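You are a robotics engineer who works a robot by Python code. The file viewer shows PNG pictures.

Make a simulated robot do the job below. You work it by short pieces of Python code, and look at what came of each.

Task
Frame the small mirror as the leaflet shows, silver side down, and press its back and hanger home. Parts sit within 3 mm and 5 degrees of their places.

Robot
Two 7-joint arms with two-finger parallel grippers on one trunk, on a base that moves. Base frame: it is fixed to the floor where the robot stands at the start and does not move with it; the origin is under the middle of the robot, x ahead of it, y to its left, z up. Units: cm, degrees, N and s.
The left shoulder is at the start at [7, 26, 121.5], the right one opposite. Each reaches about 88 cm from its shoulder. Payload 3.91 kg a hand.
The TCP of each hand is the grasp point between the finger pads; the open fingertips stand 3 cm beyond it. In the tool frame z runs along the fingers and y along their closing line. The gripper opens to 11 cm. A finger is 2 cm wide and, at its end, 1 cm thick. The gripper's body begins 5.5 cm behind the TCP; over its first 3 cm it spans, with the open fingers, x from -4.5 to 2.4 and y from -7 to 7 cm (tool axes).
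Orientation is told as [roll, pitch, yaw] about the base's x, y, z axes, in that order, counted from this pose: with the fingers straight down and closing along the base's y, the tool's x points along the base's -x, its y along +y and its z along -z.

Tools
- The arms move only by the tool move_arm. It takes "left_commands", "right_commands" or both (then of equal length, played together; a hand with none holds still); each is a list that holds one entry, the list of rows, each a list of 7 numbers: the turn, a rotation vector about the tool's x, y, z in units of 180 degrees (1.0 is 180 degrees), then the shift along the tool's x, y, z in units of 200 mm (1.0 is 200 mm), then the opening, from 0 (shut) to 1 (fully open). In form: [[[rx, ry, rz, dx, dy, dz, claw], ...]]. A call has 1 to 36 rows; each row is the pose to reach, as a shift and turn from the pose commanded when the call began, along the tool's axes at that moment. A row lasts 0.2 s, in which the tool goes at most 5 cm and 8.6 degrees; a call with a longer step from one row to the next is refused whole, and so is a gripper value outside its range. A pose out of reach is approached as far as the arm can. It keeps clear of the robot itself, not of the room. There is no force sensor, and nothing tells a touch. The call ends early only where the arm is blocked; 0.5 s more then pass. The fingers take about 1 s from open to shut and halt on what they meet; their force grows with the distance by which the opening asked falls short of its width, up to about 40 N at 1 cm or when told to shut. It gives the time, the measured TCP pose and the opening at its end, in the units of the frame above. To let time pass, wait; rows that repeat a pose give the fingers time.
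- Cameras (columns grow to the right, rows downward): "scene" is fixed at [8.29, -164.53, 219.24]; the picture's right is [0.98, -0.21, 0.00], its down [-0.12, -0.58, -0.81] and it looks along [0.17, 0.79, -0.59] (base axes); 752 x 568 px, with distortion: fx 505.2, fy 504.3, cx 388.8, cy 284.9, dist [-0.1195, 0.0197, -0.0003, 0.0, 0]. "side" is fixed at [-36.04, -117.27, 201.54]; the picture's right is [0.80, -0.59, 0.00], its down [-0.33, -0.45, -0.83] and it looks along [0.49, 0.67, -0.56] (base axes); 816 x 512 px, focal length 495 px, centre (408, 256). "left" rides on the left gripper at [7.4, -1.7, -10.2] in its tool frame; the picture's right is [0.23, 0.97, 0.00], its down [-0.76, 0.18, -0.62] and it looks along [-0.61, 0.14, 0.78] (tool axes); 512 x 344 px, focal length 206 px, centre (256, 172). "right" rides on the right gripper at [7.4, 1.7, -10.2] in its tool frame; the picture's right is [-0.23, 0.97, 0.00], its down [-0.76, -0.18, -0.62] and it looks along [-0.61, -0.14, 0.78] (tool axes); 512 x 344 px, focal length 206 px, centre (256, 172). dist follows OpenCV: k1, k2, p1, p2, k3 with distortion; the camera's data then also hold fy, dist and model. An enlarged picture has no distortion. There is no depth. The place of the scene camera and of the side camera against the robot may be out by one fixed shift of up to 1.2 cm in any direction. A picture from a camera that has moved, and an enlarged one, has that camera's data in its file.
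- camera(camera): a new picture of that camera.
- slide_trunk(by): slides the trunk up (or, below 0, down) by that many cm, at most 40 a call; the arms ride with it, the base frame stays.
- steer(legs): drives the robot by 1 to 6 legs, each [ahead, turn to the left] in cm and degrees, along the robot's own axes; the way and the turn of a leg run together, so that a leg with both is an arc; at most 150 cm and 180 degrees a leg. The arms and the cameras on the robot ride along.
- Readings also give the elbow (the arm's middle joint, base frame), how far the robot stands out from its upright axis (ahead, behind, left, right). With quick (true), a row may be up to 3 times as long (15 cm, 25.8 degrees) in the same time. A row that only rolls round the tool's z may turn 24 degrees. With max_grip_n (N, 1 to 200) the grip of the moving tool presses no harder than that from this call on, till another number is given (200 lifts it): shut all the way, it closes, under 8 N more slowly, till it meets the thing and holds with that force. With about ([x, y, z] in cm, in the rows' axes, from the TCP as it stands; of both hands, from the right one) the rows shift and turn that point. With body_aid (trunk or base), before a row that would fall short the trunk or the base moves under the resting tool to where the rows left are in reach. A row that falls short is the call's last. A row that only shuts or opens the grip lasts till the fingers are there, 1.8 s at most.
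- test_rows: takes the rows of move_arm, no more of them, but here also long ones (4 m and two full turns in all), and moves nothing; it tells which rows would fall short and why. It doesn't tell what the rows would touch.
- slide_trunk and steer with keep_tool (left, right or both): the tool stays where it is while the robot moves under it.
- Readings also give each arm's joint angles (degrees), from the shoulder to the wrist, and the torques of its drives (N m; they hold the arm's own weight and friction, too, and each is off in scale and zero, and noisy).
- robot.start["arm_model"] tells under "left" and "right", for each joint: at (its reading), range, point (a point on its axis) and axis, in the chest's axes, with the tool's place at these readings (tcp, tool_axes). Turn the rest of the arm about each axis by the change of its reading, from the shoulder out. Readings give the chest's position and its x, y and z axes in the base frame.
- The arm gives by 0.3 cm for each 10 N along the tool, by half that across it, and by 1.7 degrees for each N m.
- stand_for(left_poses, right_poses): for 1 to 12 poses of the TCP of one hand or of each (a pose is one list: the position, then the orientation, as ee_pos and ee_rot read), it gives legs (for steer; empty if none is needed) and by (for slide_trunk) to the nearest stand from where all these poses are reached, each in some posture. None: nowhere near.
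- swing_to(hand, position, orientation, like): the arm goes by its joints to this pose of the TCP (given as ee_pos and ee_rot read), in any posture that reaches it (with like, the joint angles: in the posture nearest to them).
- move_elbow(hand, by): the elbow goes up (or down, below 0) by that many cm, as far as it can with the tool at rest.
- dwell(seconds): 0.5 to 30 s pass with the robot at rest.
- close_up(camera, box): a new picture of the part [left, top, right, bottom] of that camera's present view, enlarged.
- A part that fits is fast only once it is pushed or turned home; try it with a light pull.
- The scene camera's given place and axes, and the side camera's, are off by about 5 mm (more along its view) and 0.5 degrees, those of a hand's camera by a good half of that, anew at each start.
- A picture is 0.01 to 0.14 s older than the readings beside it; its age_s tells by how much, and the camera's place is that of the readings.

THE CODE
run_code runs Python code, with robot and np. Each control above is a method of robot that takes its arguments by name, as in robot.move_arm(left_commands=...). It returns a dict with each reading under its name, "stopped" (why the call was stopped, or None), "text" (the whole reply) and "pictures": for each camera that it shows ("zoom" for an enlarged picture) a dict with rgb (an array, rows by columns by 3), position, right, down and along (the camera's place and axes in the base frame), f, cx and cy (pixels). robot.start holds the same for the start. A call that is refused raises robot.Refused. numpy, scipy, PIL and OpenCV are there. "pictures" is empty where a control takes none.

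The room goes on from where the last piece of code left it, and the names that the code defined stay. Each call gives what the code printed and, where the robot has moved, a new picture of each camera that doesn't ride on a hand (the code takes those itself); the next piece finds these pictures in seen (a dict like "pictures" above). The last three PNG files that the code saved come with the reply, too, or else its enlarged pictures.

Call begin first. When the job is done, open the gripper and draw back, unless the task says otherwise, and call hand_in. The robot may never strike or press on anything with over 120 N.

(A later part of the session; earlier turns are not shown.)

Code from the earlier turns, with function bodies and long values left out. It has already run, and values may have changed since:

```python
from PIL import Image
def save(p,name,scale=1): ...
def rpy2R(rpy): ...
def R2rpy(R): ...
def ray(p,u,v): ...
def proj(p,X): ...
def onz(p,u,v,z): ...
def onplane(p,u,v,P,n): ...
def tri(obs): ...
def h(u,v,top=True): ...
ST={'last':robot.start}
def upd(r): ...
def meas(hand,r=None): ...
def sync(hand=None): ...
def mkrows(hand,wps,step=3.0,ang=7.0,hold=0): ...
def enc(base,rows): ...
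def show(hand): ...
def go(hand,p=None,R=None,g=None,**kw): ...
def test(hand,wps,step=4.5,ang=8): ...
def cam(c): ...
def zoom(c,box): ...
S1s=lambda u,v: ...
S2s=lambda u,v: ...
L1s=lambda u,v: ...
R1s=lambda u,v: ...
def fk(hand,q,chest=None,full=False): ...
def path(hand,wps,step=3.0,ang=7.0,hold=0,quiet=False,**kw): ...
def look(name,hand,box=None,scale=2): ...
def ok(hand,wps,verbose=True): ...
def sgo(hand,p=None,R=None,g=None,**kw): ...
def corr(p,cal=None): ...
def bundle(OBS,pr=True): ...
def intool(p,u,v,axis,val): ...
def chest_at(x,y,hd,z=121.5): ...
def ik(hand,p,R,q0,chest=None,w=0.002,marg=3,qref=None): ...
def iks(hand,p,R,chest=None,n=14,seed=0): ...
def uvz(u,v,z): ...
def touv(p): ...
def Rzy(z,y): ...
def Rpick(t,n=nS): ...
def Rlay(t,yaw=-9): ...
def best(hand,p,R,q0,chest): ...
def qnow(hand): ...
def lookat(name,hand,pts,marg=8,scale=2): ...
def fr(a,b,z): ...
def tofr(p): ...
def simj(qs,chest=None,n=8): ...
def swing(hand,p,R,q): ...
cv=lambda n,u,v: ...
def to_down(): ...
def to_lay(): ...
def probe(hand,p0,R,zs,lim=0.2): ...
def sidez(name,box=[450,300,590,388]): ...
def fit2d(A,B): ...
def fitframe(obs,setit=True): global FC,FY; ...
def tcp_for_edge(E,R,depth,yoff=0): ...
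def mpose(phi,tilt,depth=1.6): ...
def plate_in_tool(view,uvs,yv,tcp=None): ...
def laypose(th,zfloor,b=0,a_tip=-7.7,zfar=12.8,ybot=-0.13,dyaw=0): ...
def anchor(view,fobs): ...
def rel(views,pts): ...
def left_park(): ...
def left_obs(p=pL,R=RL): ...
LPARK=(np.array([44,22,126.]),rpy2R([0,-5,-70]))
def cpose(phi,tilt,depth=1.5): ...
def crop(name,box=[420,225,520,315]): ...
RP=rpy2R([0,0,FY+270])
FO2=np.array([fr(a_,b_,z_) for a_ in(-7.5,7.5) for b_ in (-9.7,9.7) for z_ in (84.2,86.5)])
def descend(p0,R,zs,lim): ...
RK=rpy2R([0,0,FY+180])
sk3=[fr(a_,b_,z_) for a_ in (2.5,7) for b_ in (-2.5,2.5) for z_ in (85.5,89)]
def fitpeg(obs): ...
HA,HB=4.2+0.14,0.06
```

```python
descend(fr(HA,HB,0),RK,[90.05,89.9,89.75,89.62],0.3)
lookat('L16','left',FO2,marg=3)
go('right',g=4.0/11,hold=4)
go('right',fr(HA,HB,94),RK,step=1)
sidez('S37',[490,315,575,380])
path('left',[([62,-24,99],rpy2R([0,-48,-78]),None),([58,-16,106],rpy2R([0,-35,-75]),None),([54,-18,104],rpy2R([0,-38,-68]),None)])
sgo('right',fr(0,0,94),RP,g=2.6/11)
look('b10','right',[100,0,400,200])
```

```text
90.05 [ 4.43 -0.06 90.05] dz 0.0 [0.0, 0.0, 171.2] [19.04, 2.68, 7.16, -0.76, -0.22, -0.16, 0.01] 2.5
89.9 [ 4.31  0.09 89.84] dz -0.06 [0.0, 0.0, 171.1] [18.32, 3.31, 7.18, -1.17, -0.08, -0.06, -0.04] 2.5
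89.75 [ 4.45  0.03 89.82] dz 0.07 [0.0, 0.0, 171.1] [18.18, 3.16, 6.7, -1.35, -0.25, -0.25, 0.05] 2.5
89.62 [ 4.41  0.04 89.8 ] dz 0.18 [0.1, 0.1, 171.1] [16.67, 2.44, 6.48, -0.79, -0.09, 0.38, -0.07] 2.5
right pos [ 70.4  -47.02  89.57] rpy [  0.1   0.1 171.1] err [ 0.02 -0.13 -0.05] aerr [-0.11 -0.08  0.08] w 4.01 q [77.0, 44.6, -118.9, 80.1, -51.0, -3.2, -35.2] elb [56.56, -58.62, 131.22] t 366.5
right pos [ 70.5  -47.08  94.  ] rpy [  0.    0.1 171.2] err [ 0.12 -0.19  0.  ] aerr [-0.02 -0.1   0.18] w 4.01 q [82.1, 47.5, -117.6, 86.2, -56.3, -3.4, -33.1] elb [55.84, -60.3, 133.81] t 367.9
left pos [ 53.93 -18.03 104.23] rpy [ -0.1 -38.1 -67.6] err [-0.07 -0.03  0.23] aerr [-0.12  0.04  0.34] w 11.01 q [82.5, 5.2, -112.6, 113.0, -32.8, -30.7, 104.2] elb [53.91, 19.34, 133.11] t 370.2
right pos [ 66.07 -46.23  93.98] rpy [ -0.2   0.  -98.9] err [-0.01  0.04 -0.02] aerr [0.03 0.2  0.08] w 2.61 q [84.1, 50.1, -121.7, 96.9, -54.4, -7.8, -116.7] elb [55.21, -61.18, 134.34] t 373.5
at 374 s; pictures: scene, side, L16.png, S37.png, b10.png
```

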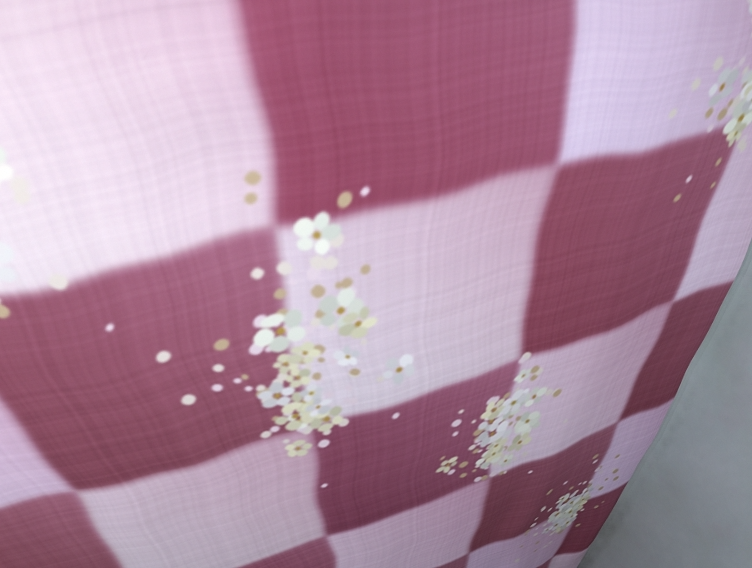

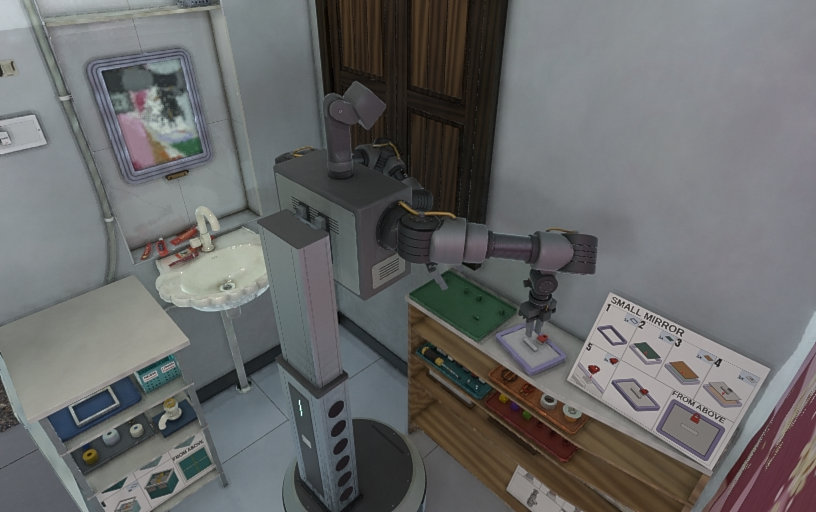

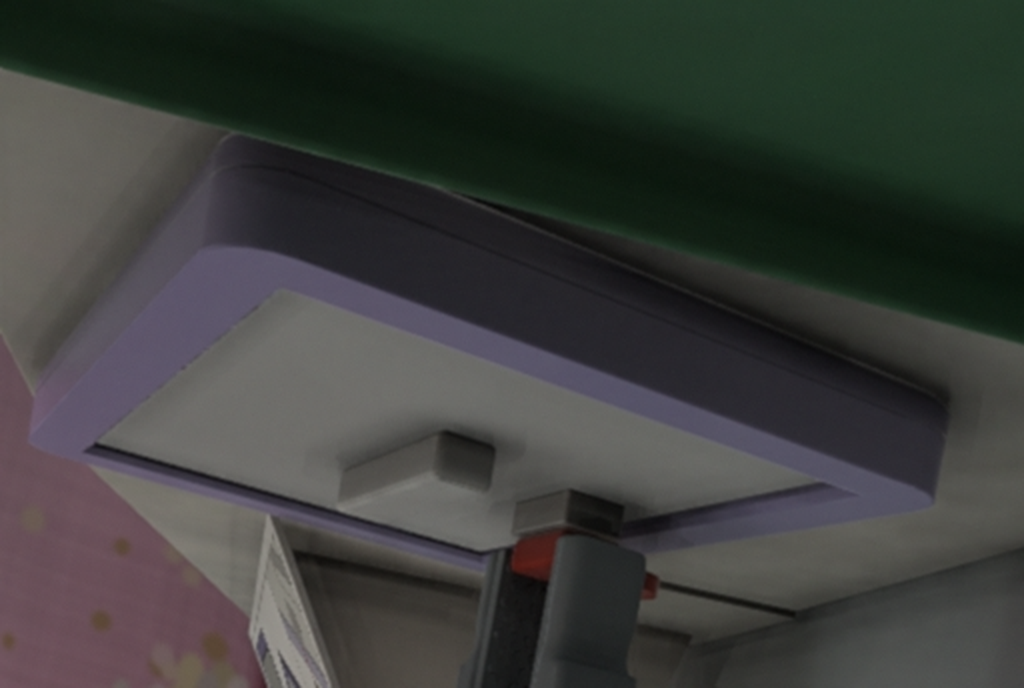

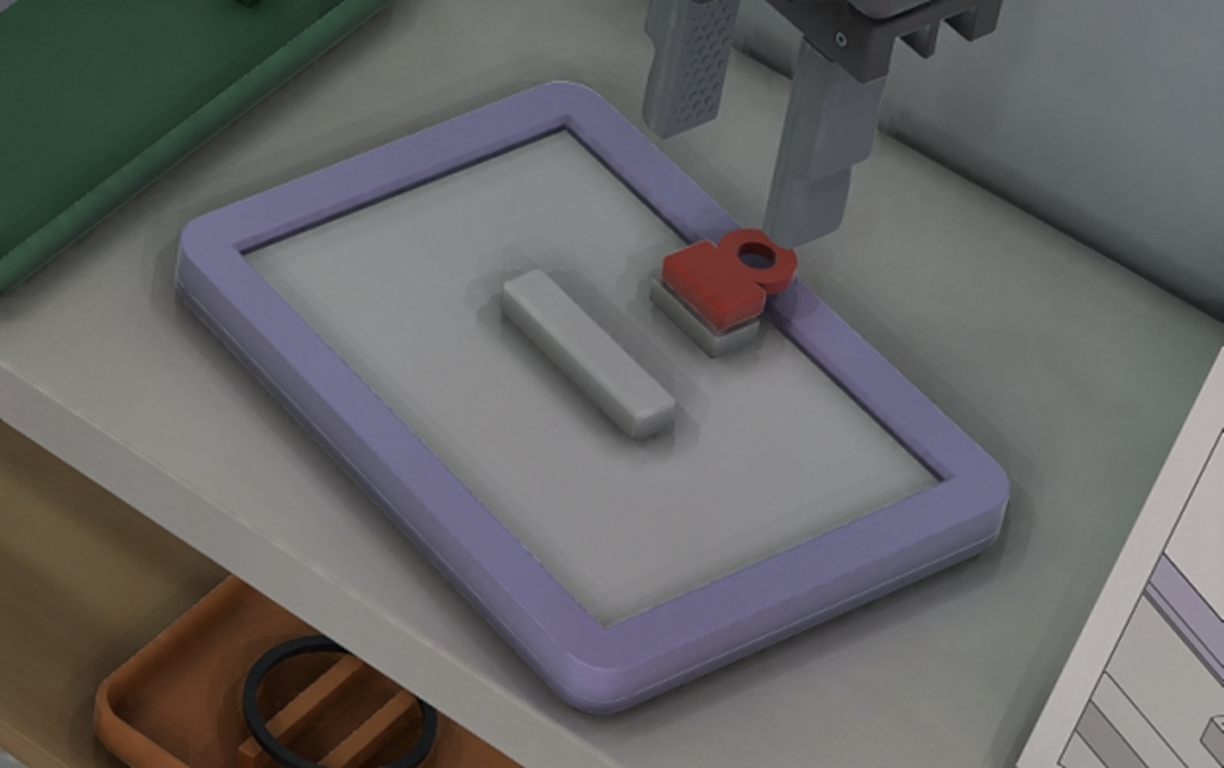

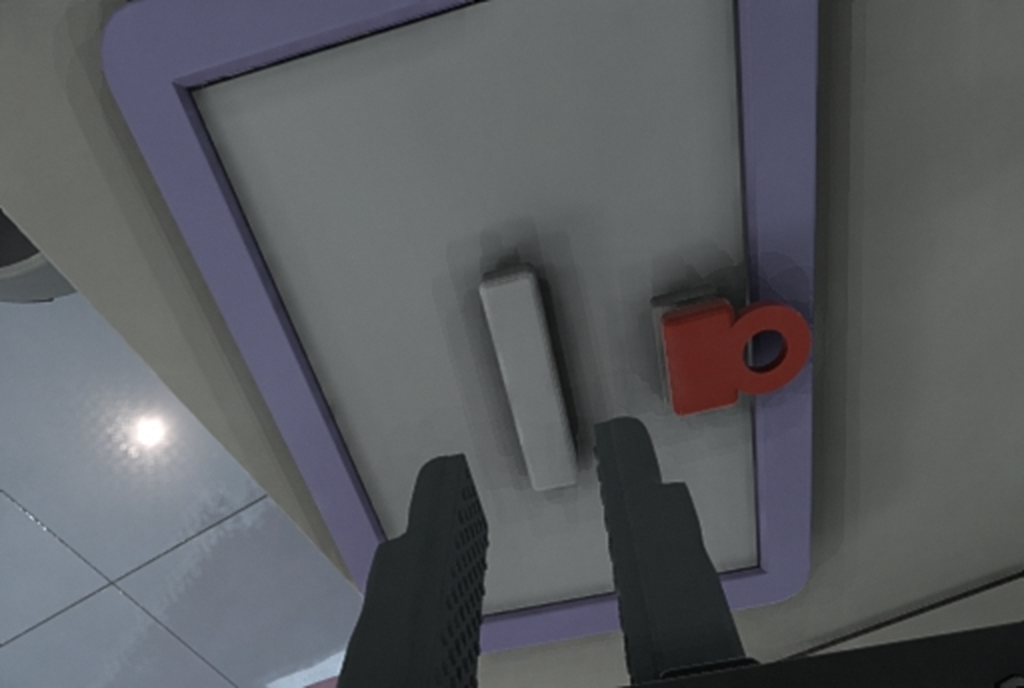

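```python
fitframe([('b10','NL',(172,82)),('b10','FR',(765,572))],False)
fitframe([('S37','NL',(230,249)),('S37','FL',(567,114)),('S37','FR',(957,476)),('S37','NR',(606,628))],False)
OA,OB=0.0,0.1
go('right',fr(OA,OB,88.85),RP,step=0.7)
go('right',g=0,hold=5,max_grip_n=30)
look('b11','right',[100,0,400,200])
descend(fr(OA,OB,0),RP,np.arange(88.7,88.15,-0.125),0.75)
look('b12','right',[100,0,400,200])
go('right',fr(OA,OB,88.85),RP,step=0.2)
go('right',fr(OA,OB,89.25),RP,step=0.12,hold=2)
look('b13','right',[100,0,400,200])
```

```text
frame [ 66.1  -46.11] -8.97 res  [0.08 0.08]
frame [ 66.12 -46.19] -8.72 res  [0.09 0.08 0.08 0.02]
right pos [ 66.14 -46.05  88.84] rpy [ -0.2   0.  -98.9] err [ 0.04  0.12 -0.01] aerr [0.03 0.2  0.08] w 2.61 q [77.2, 46.9, -122.0, 89.9, -48.7, -8.5, -119.7] elb [55.43, -59.89, 130.99] t 375.6
right pos [ 66.17 -46.07  88.82] rpy [ -0.2   0.  -98.9] err [ 0.07  0.1  -0.03] aerr [0.03 0.2  0.08] w 1.34 q [77.2, 46.8, -122.0, 89.7, -48.7, -8.4, -119.8] elb [55.43, -59.89, 130.99] t 377.5
88.7 [ 0.06  0.31 88.84] dz 0.14 [-0.2, 0.0, -98.9] [16.1, 3.79, 5.64, 0.33, -0.05, 0.09, -0.02] 1.34
88.58 [ 0.06  0.31 88.84] dz 0.27 [-0.2, 0.0, -99.0] [14.63, 2.62, 5.48, -0.84, -0.02, -0.29, -0.09] 1.34
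88.45 [ 0.06  0.31 88.84] dz 0.39 [-0.2, 0.0, -99.0] [13.45, 3.11, 4.19, -1.0, -0.04, -0.16, -0.08] 1.34
88.32 [ 0.06  0.31 88.84] dz 0.52 [-0.2, 0.0, -99.0] [13.41, 2.84, 4.11, -0.83, -0.02, -0.38, 0.07] 1.34
88.2 [ 0.06  0.31 88.84] dz 0.64 [-0.2, 0.0, -99.0] [12.43, 2.81, 3.64, -0.09, 0.2, -0.35, 0.02] 1.34
right pos [ 66.24 -46.13  88.89] rpy [ -0.3   0.  -98.9] err [0.14 0.04 0.04] aerr [0.05 0.3  0.08] w 1.34 q [77.4, 47.0, -121.8, 89.8, -49.0, -8.3, -119.9] elb [55.4, -59.8, 131.3] t 382.1
right pos [ 66.05 -46.1   89.29] rpy [ -0.3   0.  -98.9] err [-0.05  0.07  0.04] aerr [0.05 0.3  0.08] w 1.34 q [77.7, 47.2, -121.7, 90.6, -49.3, -8.6, -119.5] elb [55.65, -60.16, 131.25] t 383.5
at 384 s; pictures: scene, side, b11.png, b12.png, b13.png
```

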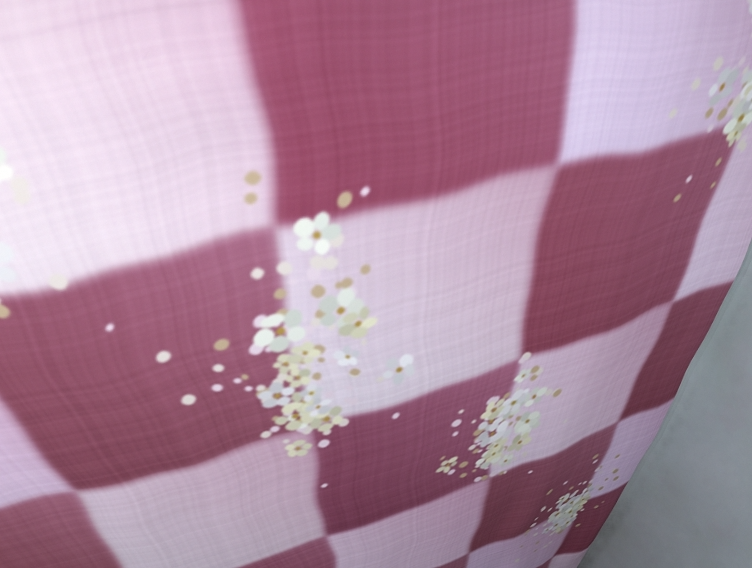

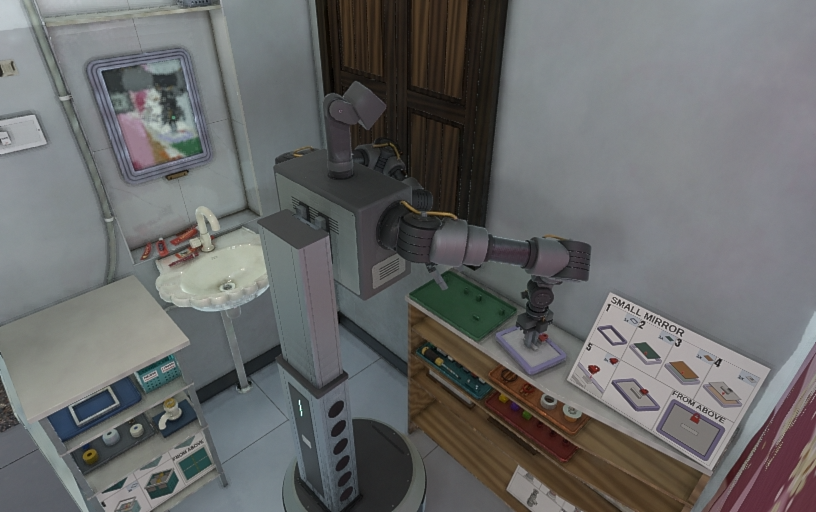

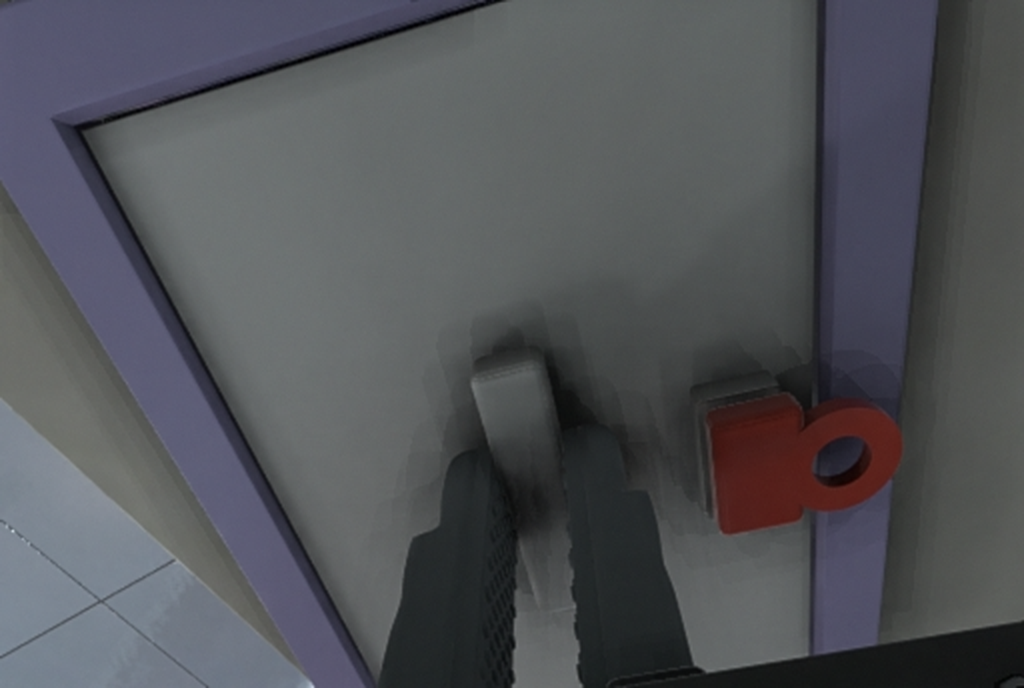

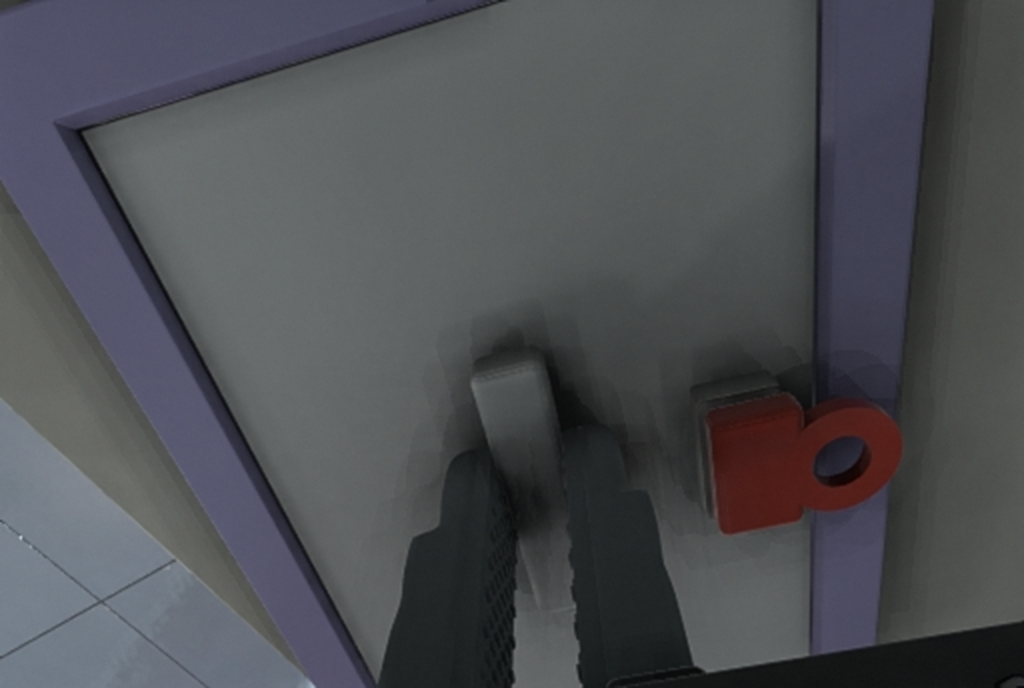

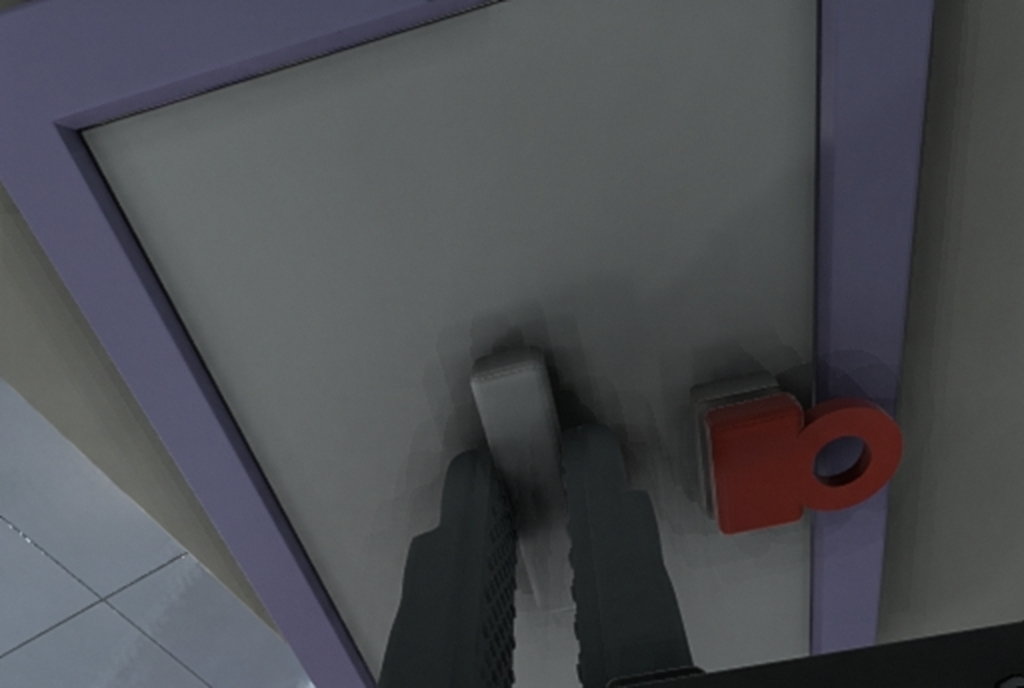

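```python
im1=np.asarray(zoom('side',[490,315,575,380])['rgb'])
go('right',fr(OA,OB,88.8),RP,step=0.1,hold=1)
go('right',g=2.6/11,hold=4)
im2=np.asarray(zoom('side',[490,315,575,380])['rgb'])
go('right',fr(OA,OB,94),RP,step=1)
sgo('right',fr(4.35,0.1,94),RK,g=4.2/11)
go('right',fr(4.35,0.1,89.85),RK,step=0.7)
go('right',g=0,hold=5,max_grip_n=25)
im3=np.asarray(zoom('side',[490,315,575,380])['rgb'])
look('k7','right',[100,0,400,200])
go('right',fr(4.35,0.1,90.25),RK,step=0.1,hold=2)
im4=np.asarray(zoom('side',[490,315,575,380])['rgb'])
look('k8','right',[100,0,400,200])
Image.fromarray(np.vstack([np.hstack([im1,im2]),np.hstack([im3,im4])])).save('mos.png')
```

```text
right pos [ 66.06 -46.17  88.9 ] rpy [ -0.2   0.  -98.9] err [-0.04  0.    0.1 ] aerr [0.03 0.2  0.08] w 1.34 q [77.2, 47.1, -121.8, 89.9, -48.8, -8.5, -119.9] elb [55.52, -59.65, 130.86] t 385.1
right pos [ 66.02 -46.17  88.95] rpy [ -0.2   0.  -99. ] err [-0.08  0.    0.15] aerr [ 0.03  0.2  -0.02] w 2.62 q [77.3, 47.1, -121.8, 90.0, -48.9, -8.5, -119.9] elb [55.44, -59.9, 131.13] t 386.4
right pos [ 66.09 -46.14  93.83] rpy [ -0.2   0.  -99. ] err [-0.01  0.03 -0.17] aerr [ 0.03  0.2  -0.02] w 2.62 q [83.3, 50.2, -120.3, 96.8, -55.2, -8.1, -116.8] elb [55.07, -61.58, 134.19] t 388.6
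right pos [ 70.43 -46.95  94.07] rpy [  0.   -0.1 170.8] err [ 0.04 -0.1   0.07] aerr [ 0.02  0.1  -0.22] w 4.19 q [76.1, 48.8, -105.9, 84.7, -63.0, -6.6, -36.2] elb [55.19, -60.67, 131.42] t 391.7
right pos [ 70.4  -46.87  89.92] rpy [  0.   -0.2 170.9] err [ 0.01 -0.02  0.07] aerr [ 0.03  0.2  -0.12] w 4.19 q [72.5, 46.2, -108.7, 79.5, -57.3, -6.3, -38.4] elb [55.08, -59.45, 129.43] t 393.2
right pos [ 70.38 -46.9   89.9 ] rpy [ -0.1  -0.2 170.9] err [-0.01 -0.05  0.05] aerr [ 0.13  0.18 -0.12] w 2.51 q [72.5, 46.2, -108.6, 79.5, -57.2, -6.3, -38.5] elb [55.08, -59.45, 129.43] t 395.7
right pos [ 70.42 -46.99  90.23] rpy [  0.1   0.  170.9] err [ 0.03 -0.14 -0.02] aerr [-0.1   0.02 -0.12] w 2.51 q [73.0, 46.6, -108.5, 80.2, -57.7, -6.5, -38.3] elb [55.31, -59.43, 129.66] t 397.2
at 397 s; pictures: scene, side, k7.png, k8.png, mos.png
```

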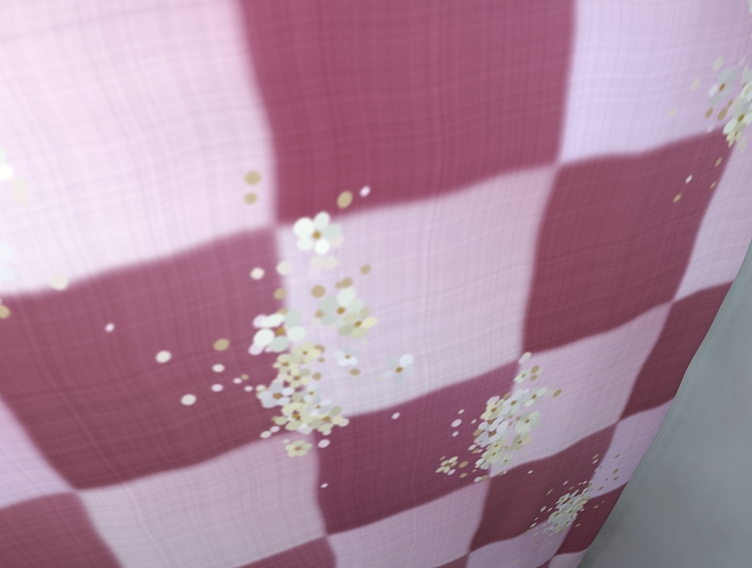

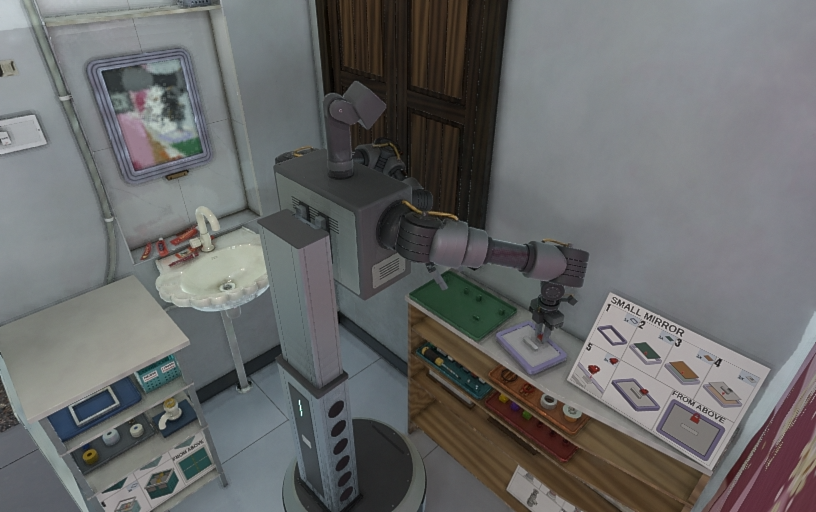

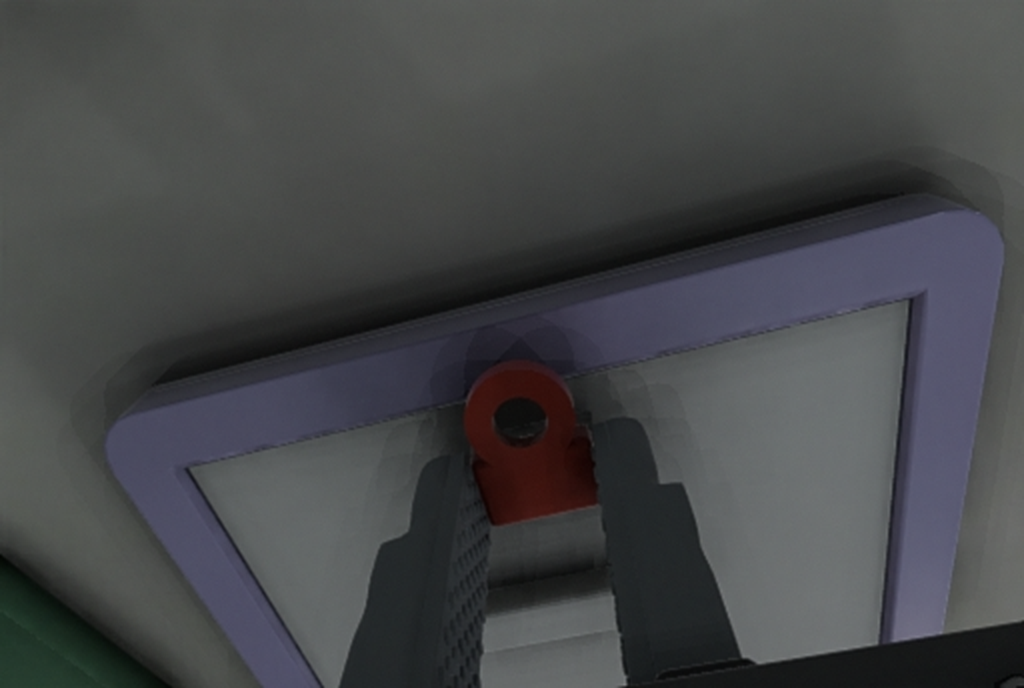

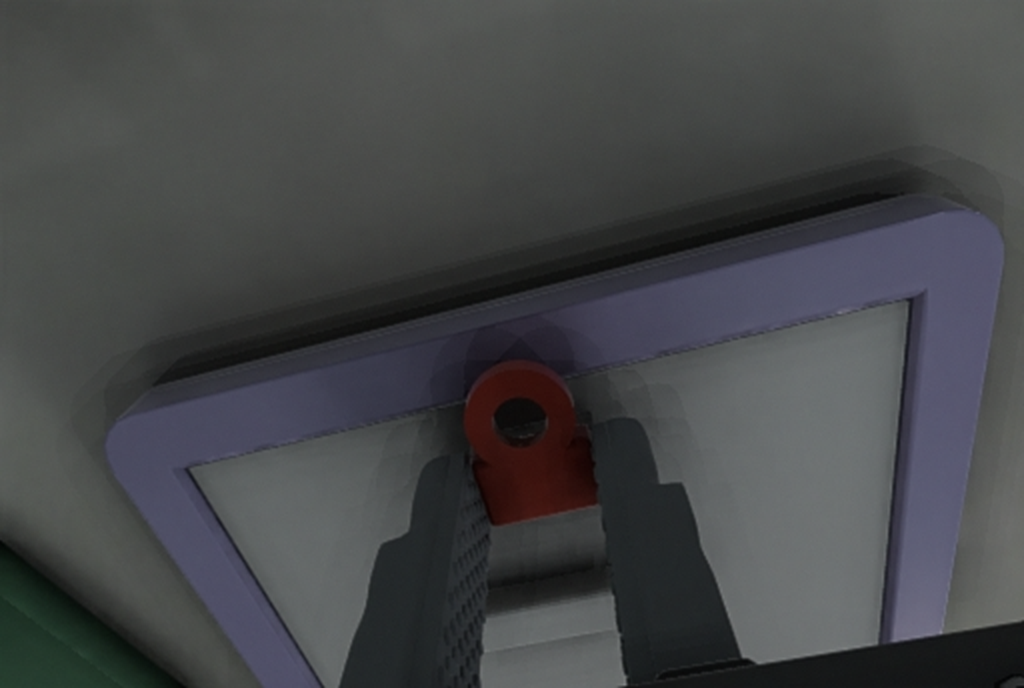

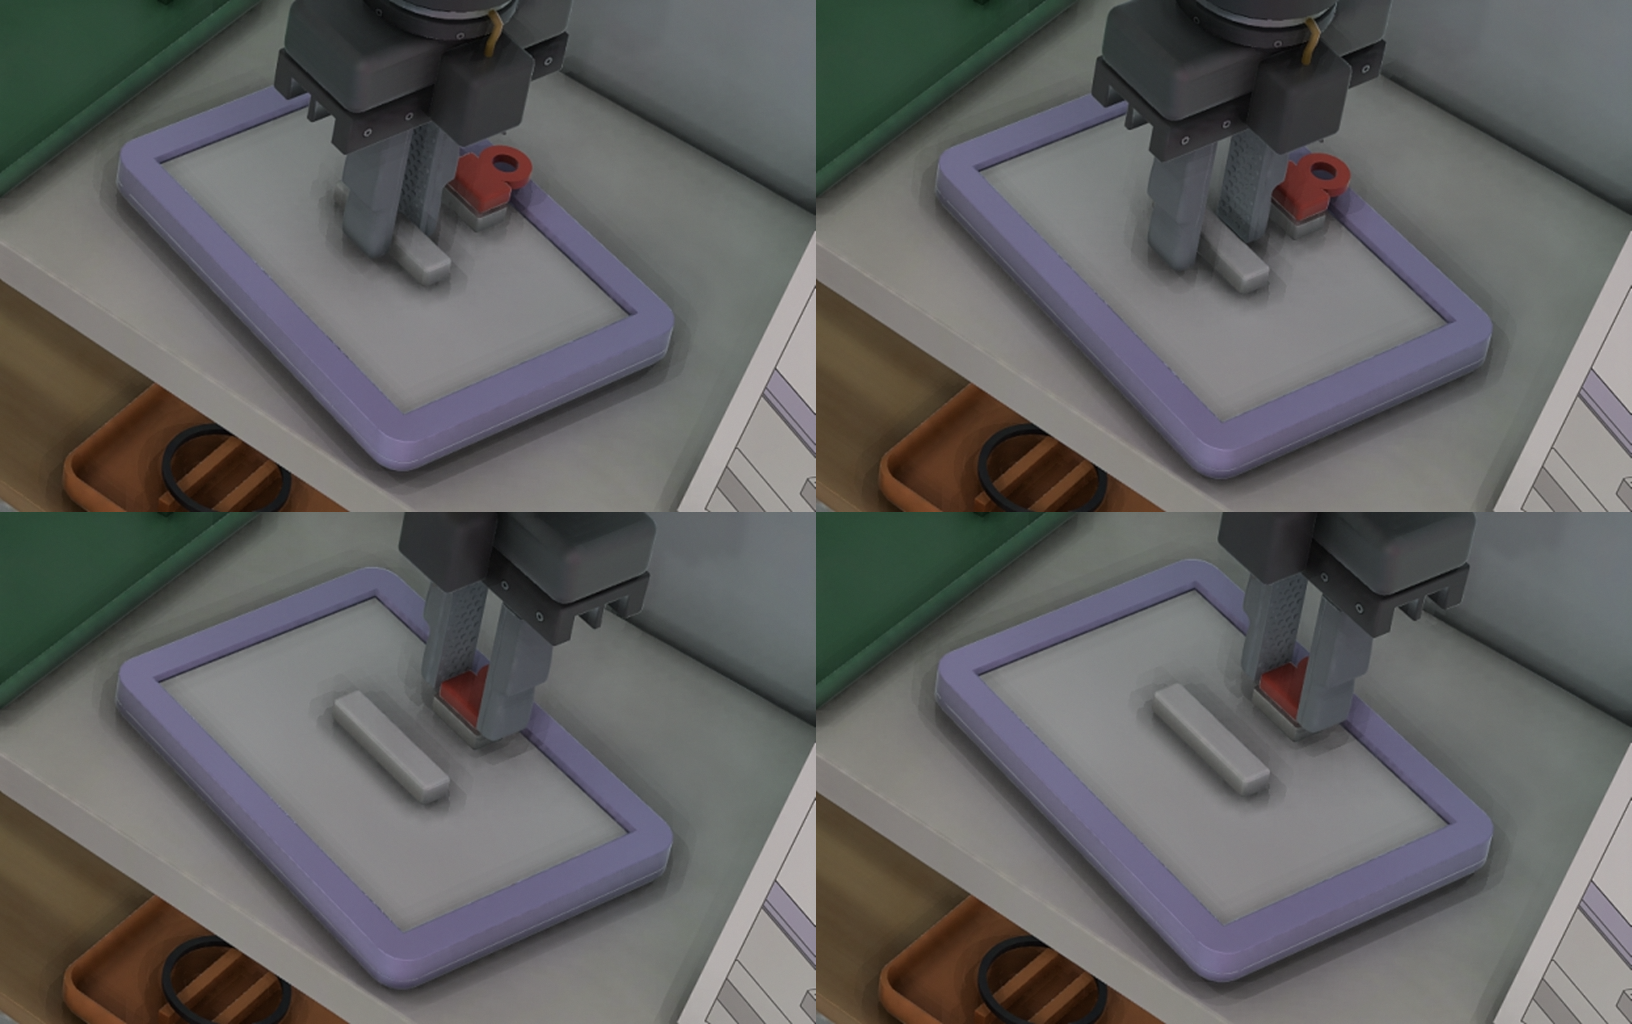

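```python
go('right',fr(4.35,0.1,89.82),RK,step=0.08,hold=1)
look('k9','right',[100,0,400,200])
go('right',g=4.2/11,hold=4)
go('right',fr(4.35,0.1,95),RK,step=1)
path('left',[([52,0,122],rpy2R([0,-10,-70]),None),(*LPARK,None)])
sgo('right',fr(0,-1,99),rpy2R([0,0,90]),g=1,hold=2)
look('z1','right',[110,0,400,195])
sgo('right',[54,-48,110],rpy2R([0,0,90]))
r=upd(robot.dwell(seconds=2))
sidez('S40',[405,255,615,400])
```

```text
right pos [ 70.4  -46.87  89.8 ] rpy [  0.   -0.2 171. ] err [ 0.01 -0.02 -0.02] aerr [ 0.03  0.2  -0.02] w 2.51 q [72.5, 46.1, -108.5, 79.1, -57.3, -6.2, -38.7] elb [55.18, -59.2, 129.14] t 398.7
right pos [ 70.44 -46.97  89.78] rpy [  0.   -0.2 171. ] err [ 0.05 -0.12 -0.04] aerr [ 0.03  0.2  -0.02] w 4.21 q [72.6, 46.1, -108.5, 79.1, -57.4, -6.1, -38.7] elb [55.24, -59.35, 129.48] t 400.1
right pos [ 70.55 -46.79  95.08] rpy [  0.   -0.2 171. ] err [0.16 0.06 0.08] aerr [ 0.03  0.2  -0.02] w 4.21 q [77.9, 49.1, -106.6, 85.9, -63.9, -6.0, -35.4] elb [55.16, -60.71, 132.31] t 402.1
left pos [ 43.9   21.83 126.13] rpy [ -0.2  -5.3 -70. ] err [-0.1  -0.17  0.13] aerr [-0.35  0.08 -0.02] w 11.01 q [133.9, 54.9, -113.7, 143.7, -72.4, 24.4, 99.6] elb [30.56, 44.62, 154.74] t 406.1
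right pos [ 65.92 -47.3   98.92] rpy [-0.1 -0.1 89.9] err [-0.   -0.04 -0.08] aerr [ 0.1 -0.1 -0.1] w 11.0 q [74.7, 56.8, -95.5, 100.6, -73.3, -11.5, 51.7] elb [51.8, -64.57, 132.46] t 409.0
right pos [ 53.91 -47.97 110.1 ] rpy [ 0.  -0.2 90. ] err [-0.09  0.03  0.1 ] aerr [ 0.2 -0.   0. ] w 11.0 q [102.1, 67.9, -115.5, 136.5, -76.7, -7.2, 75.8] elb [46.92, -69.81, 142.53] t 411.1
at 413 s; pictures: scene, side, k9.png, z1.png, S40.png
```

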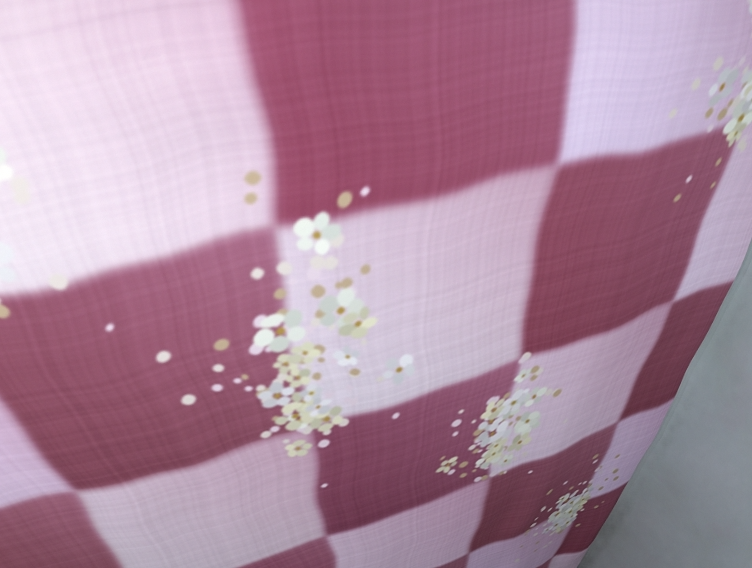

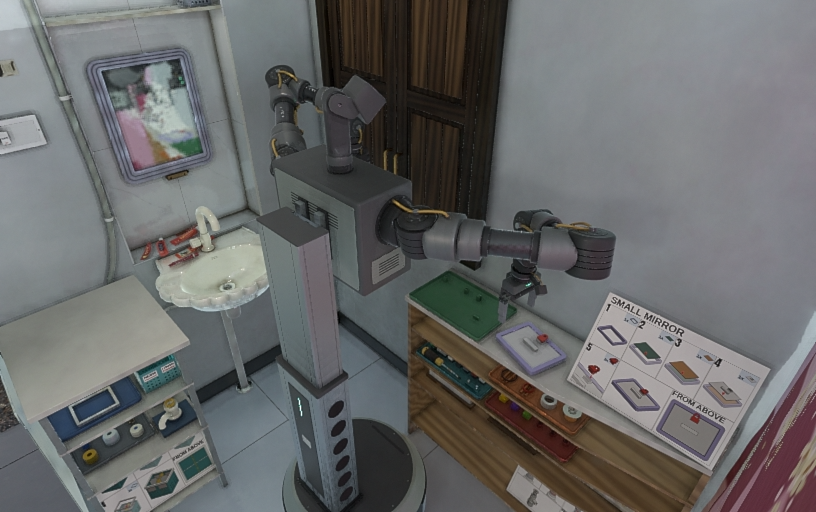

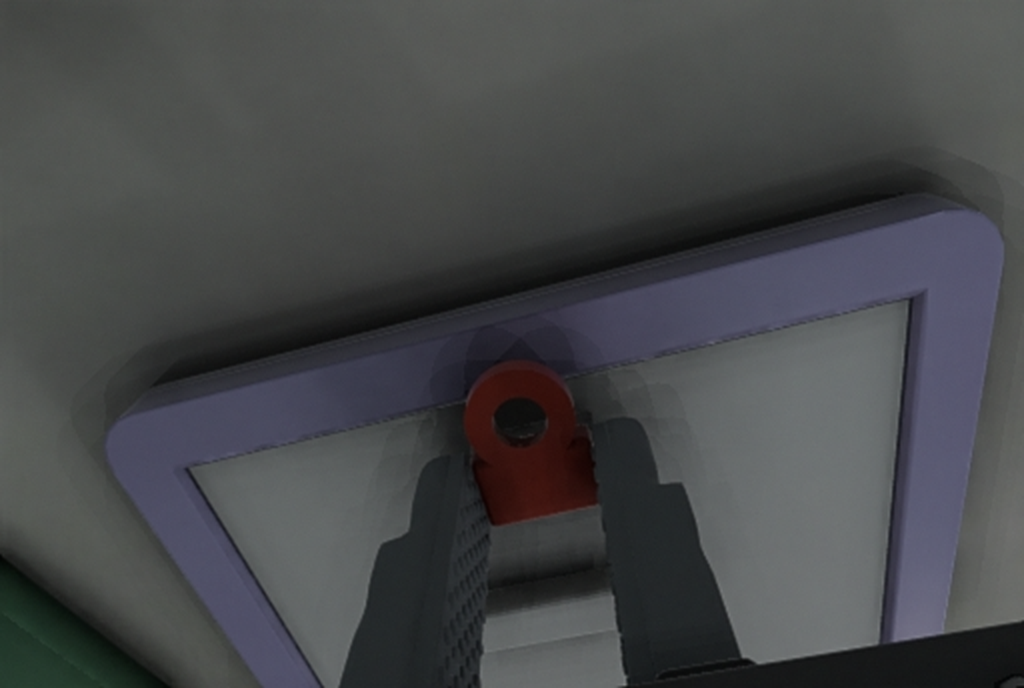

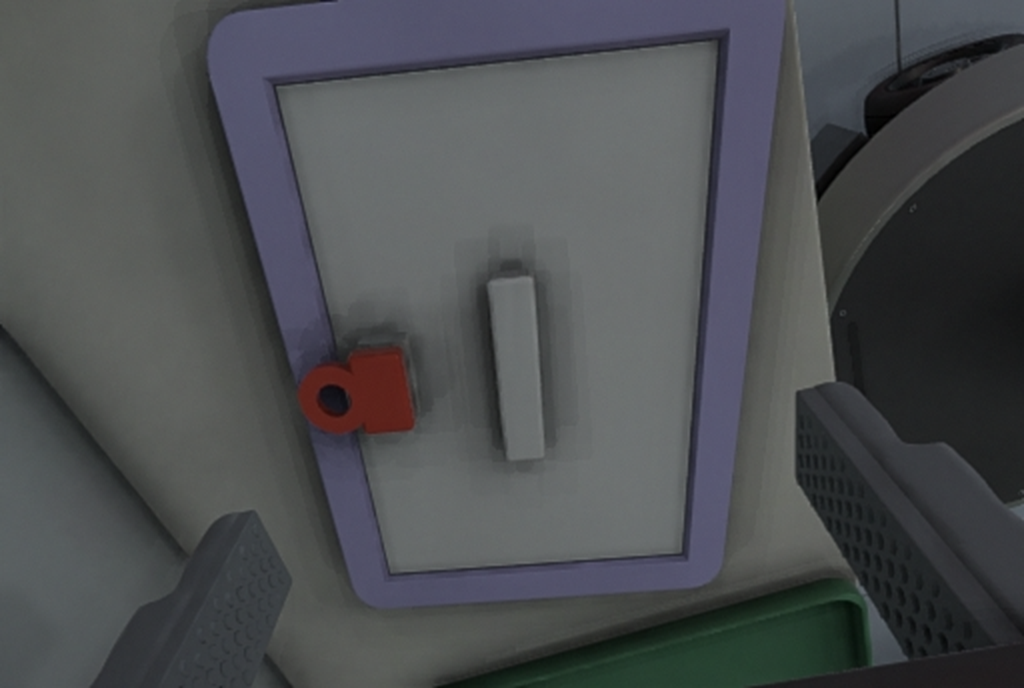

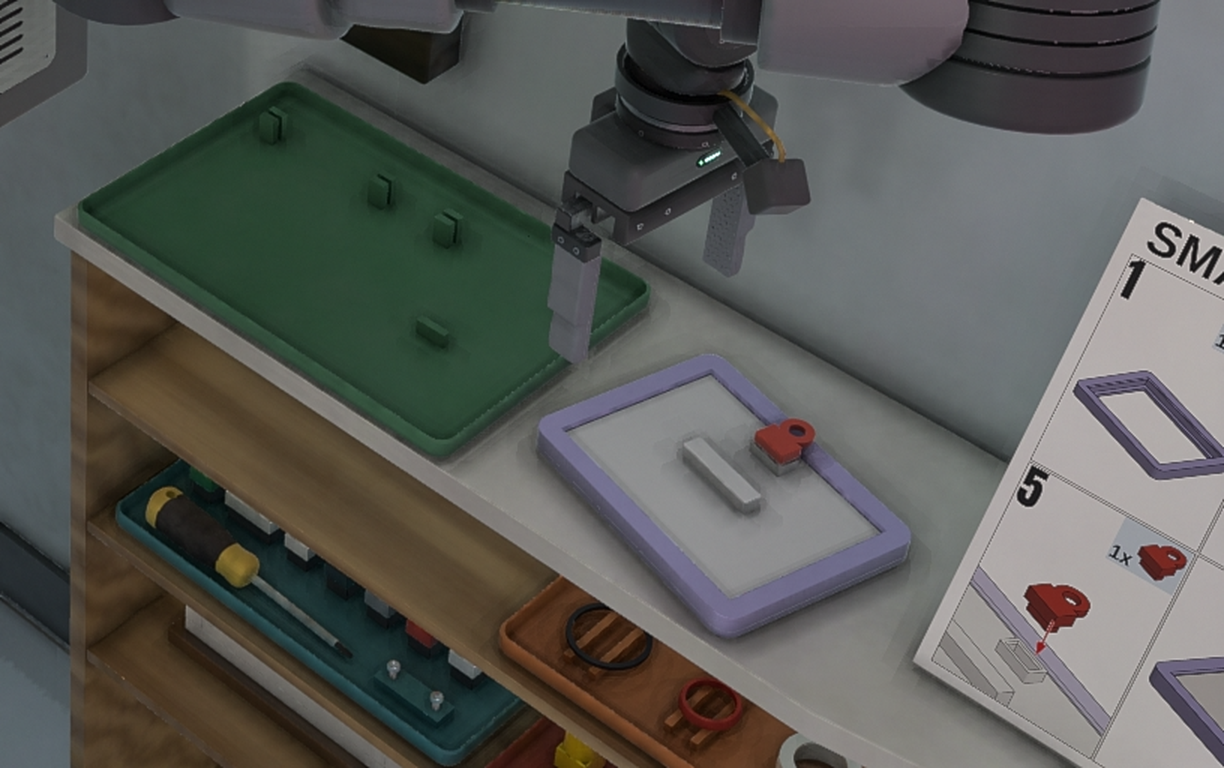

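Request:
hand_in()

```text
Handed in.
```

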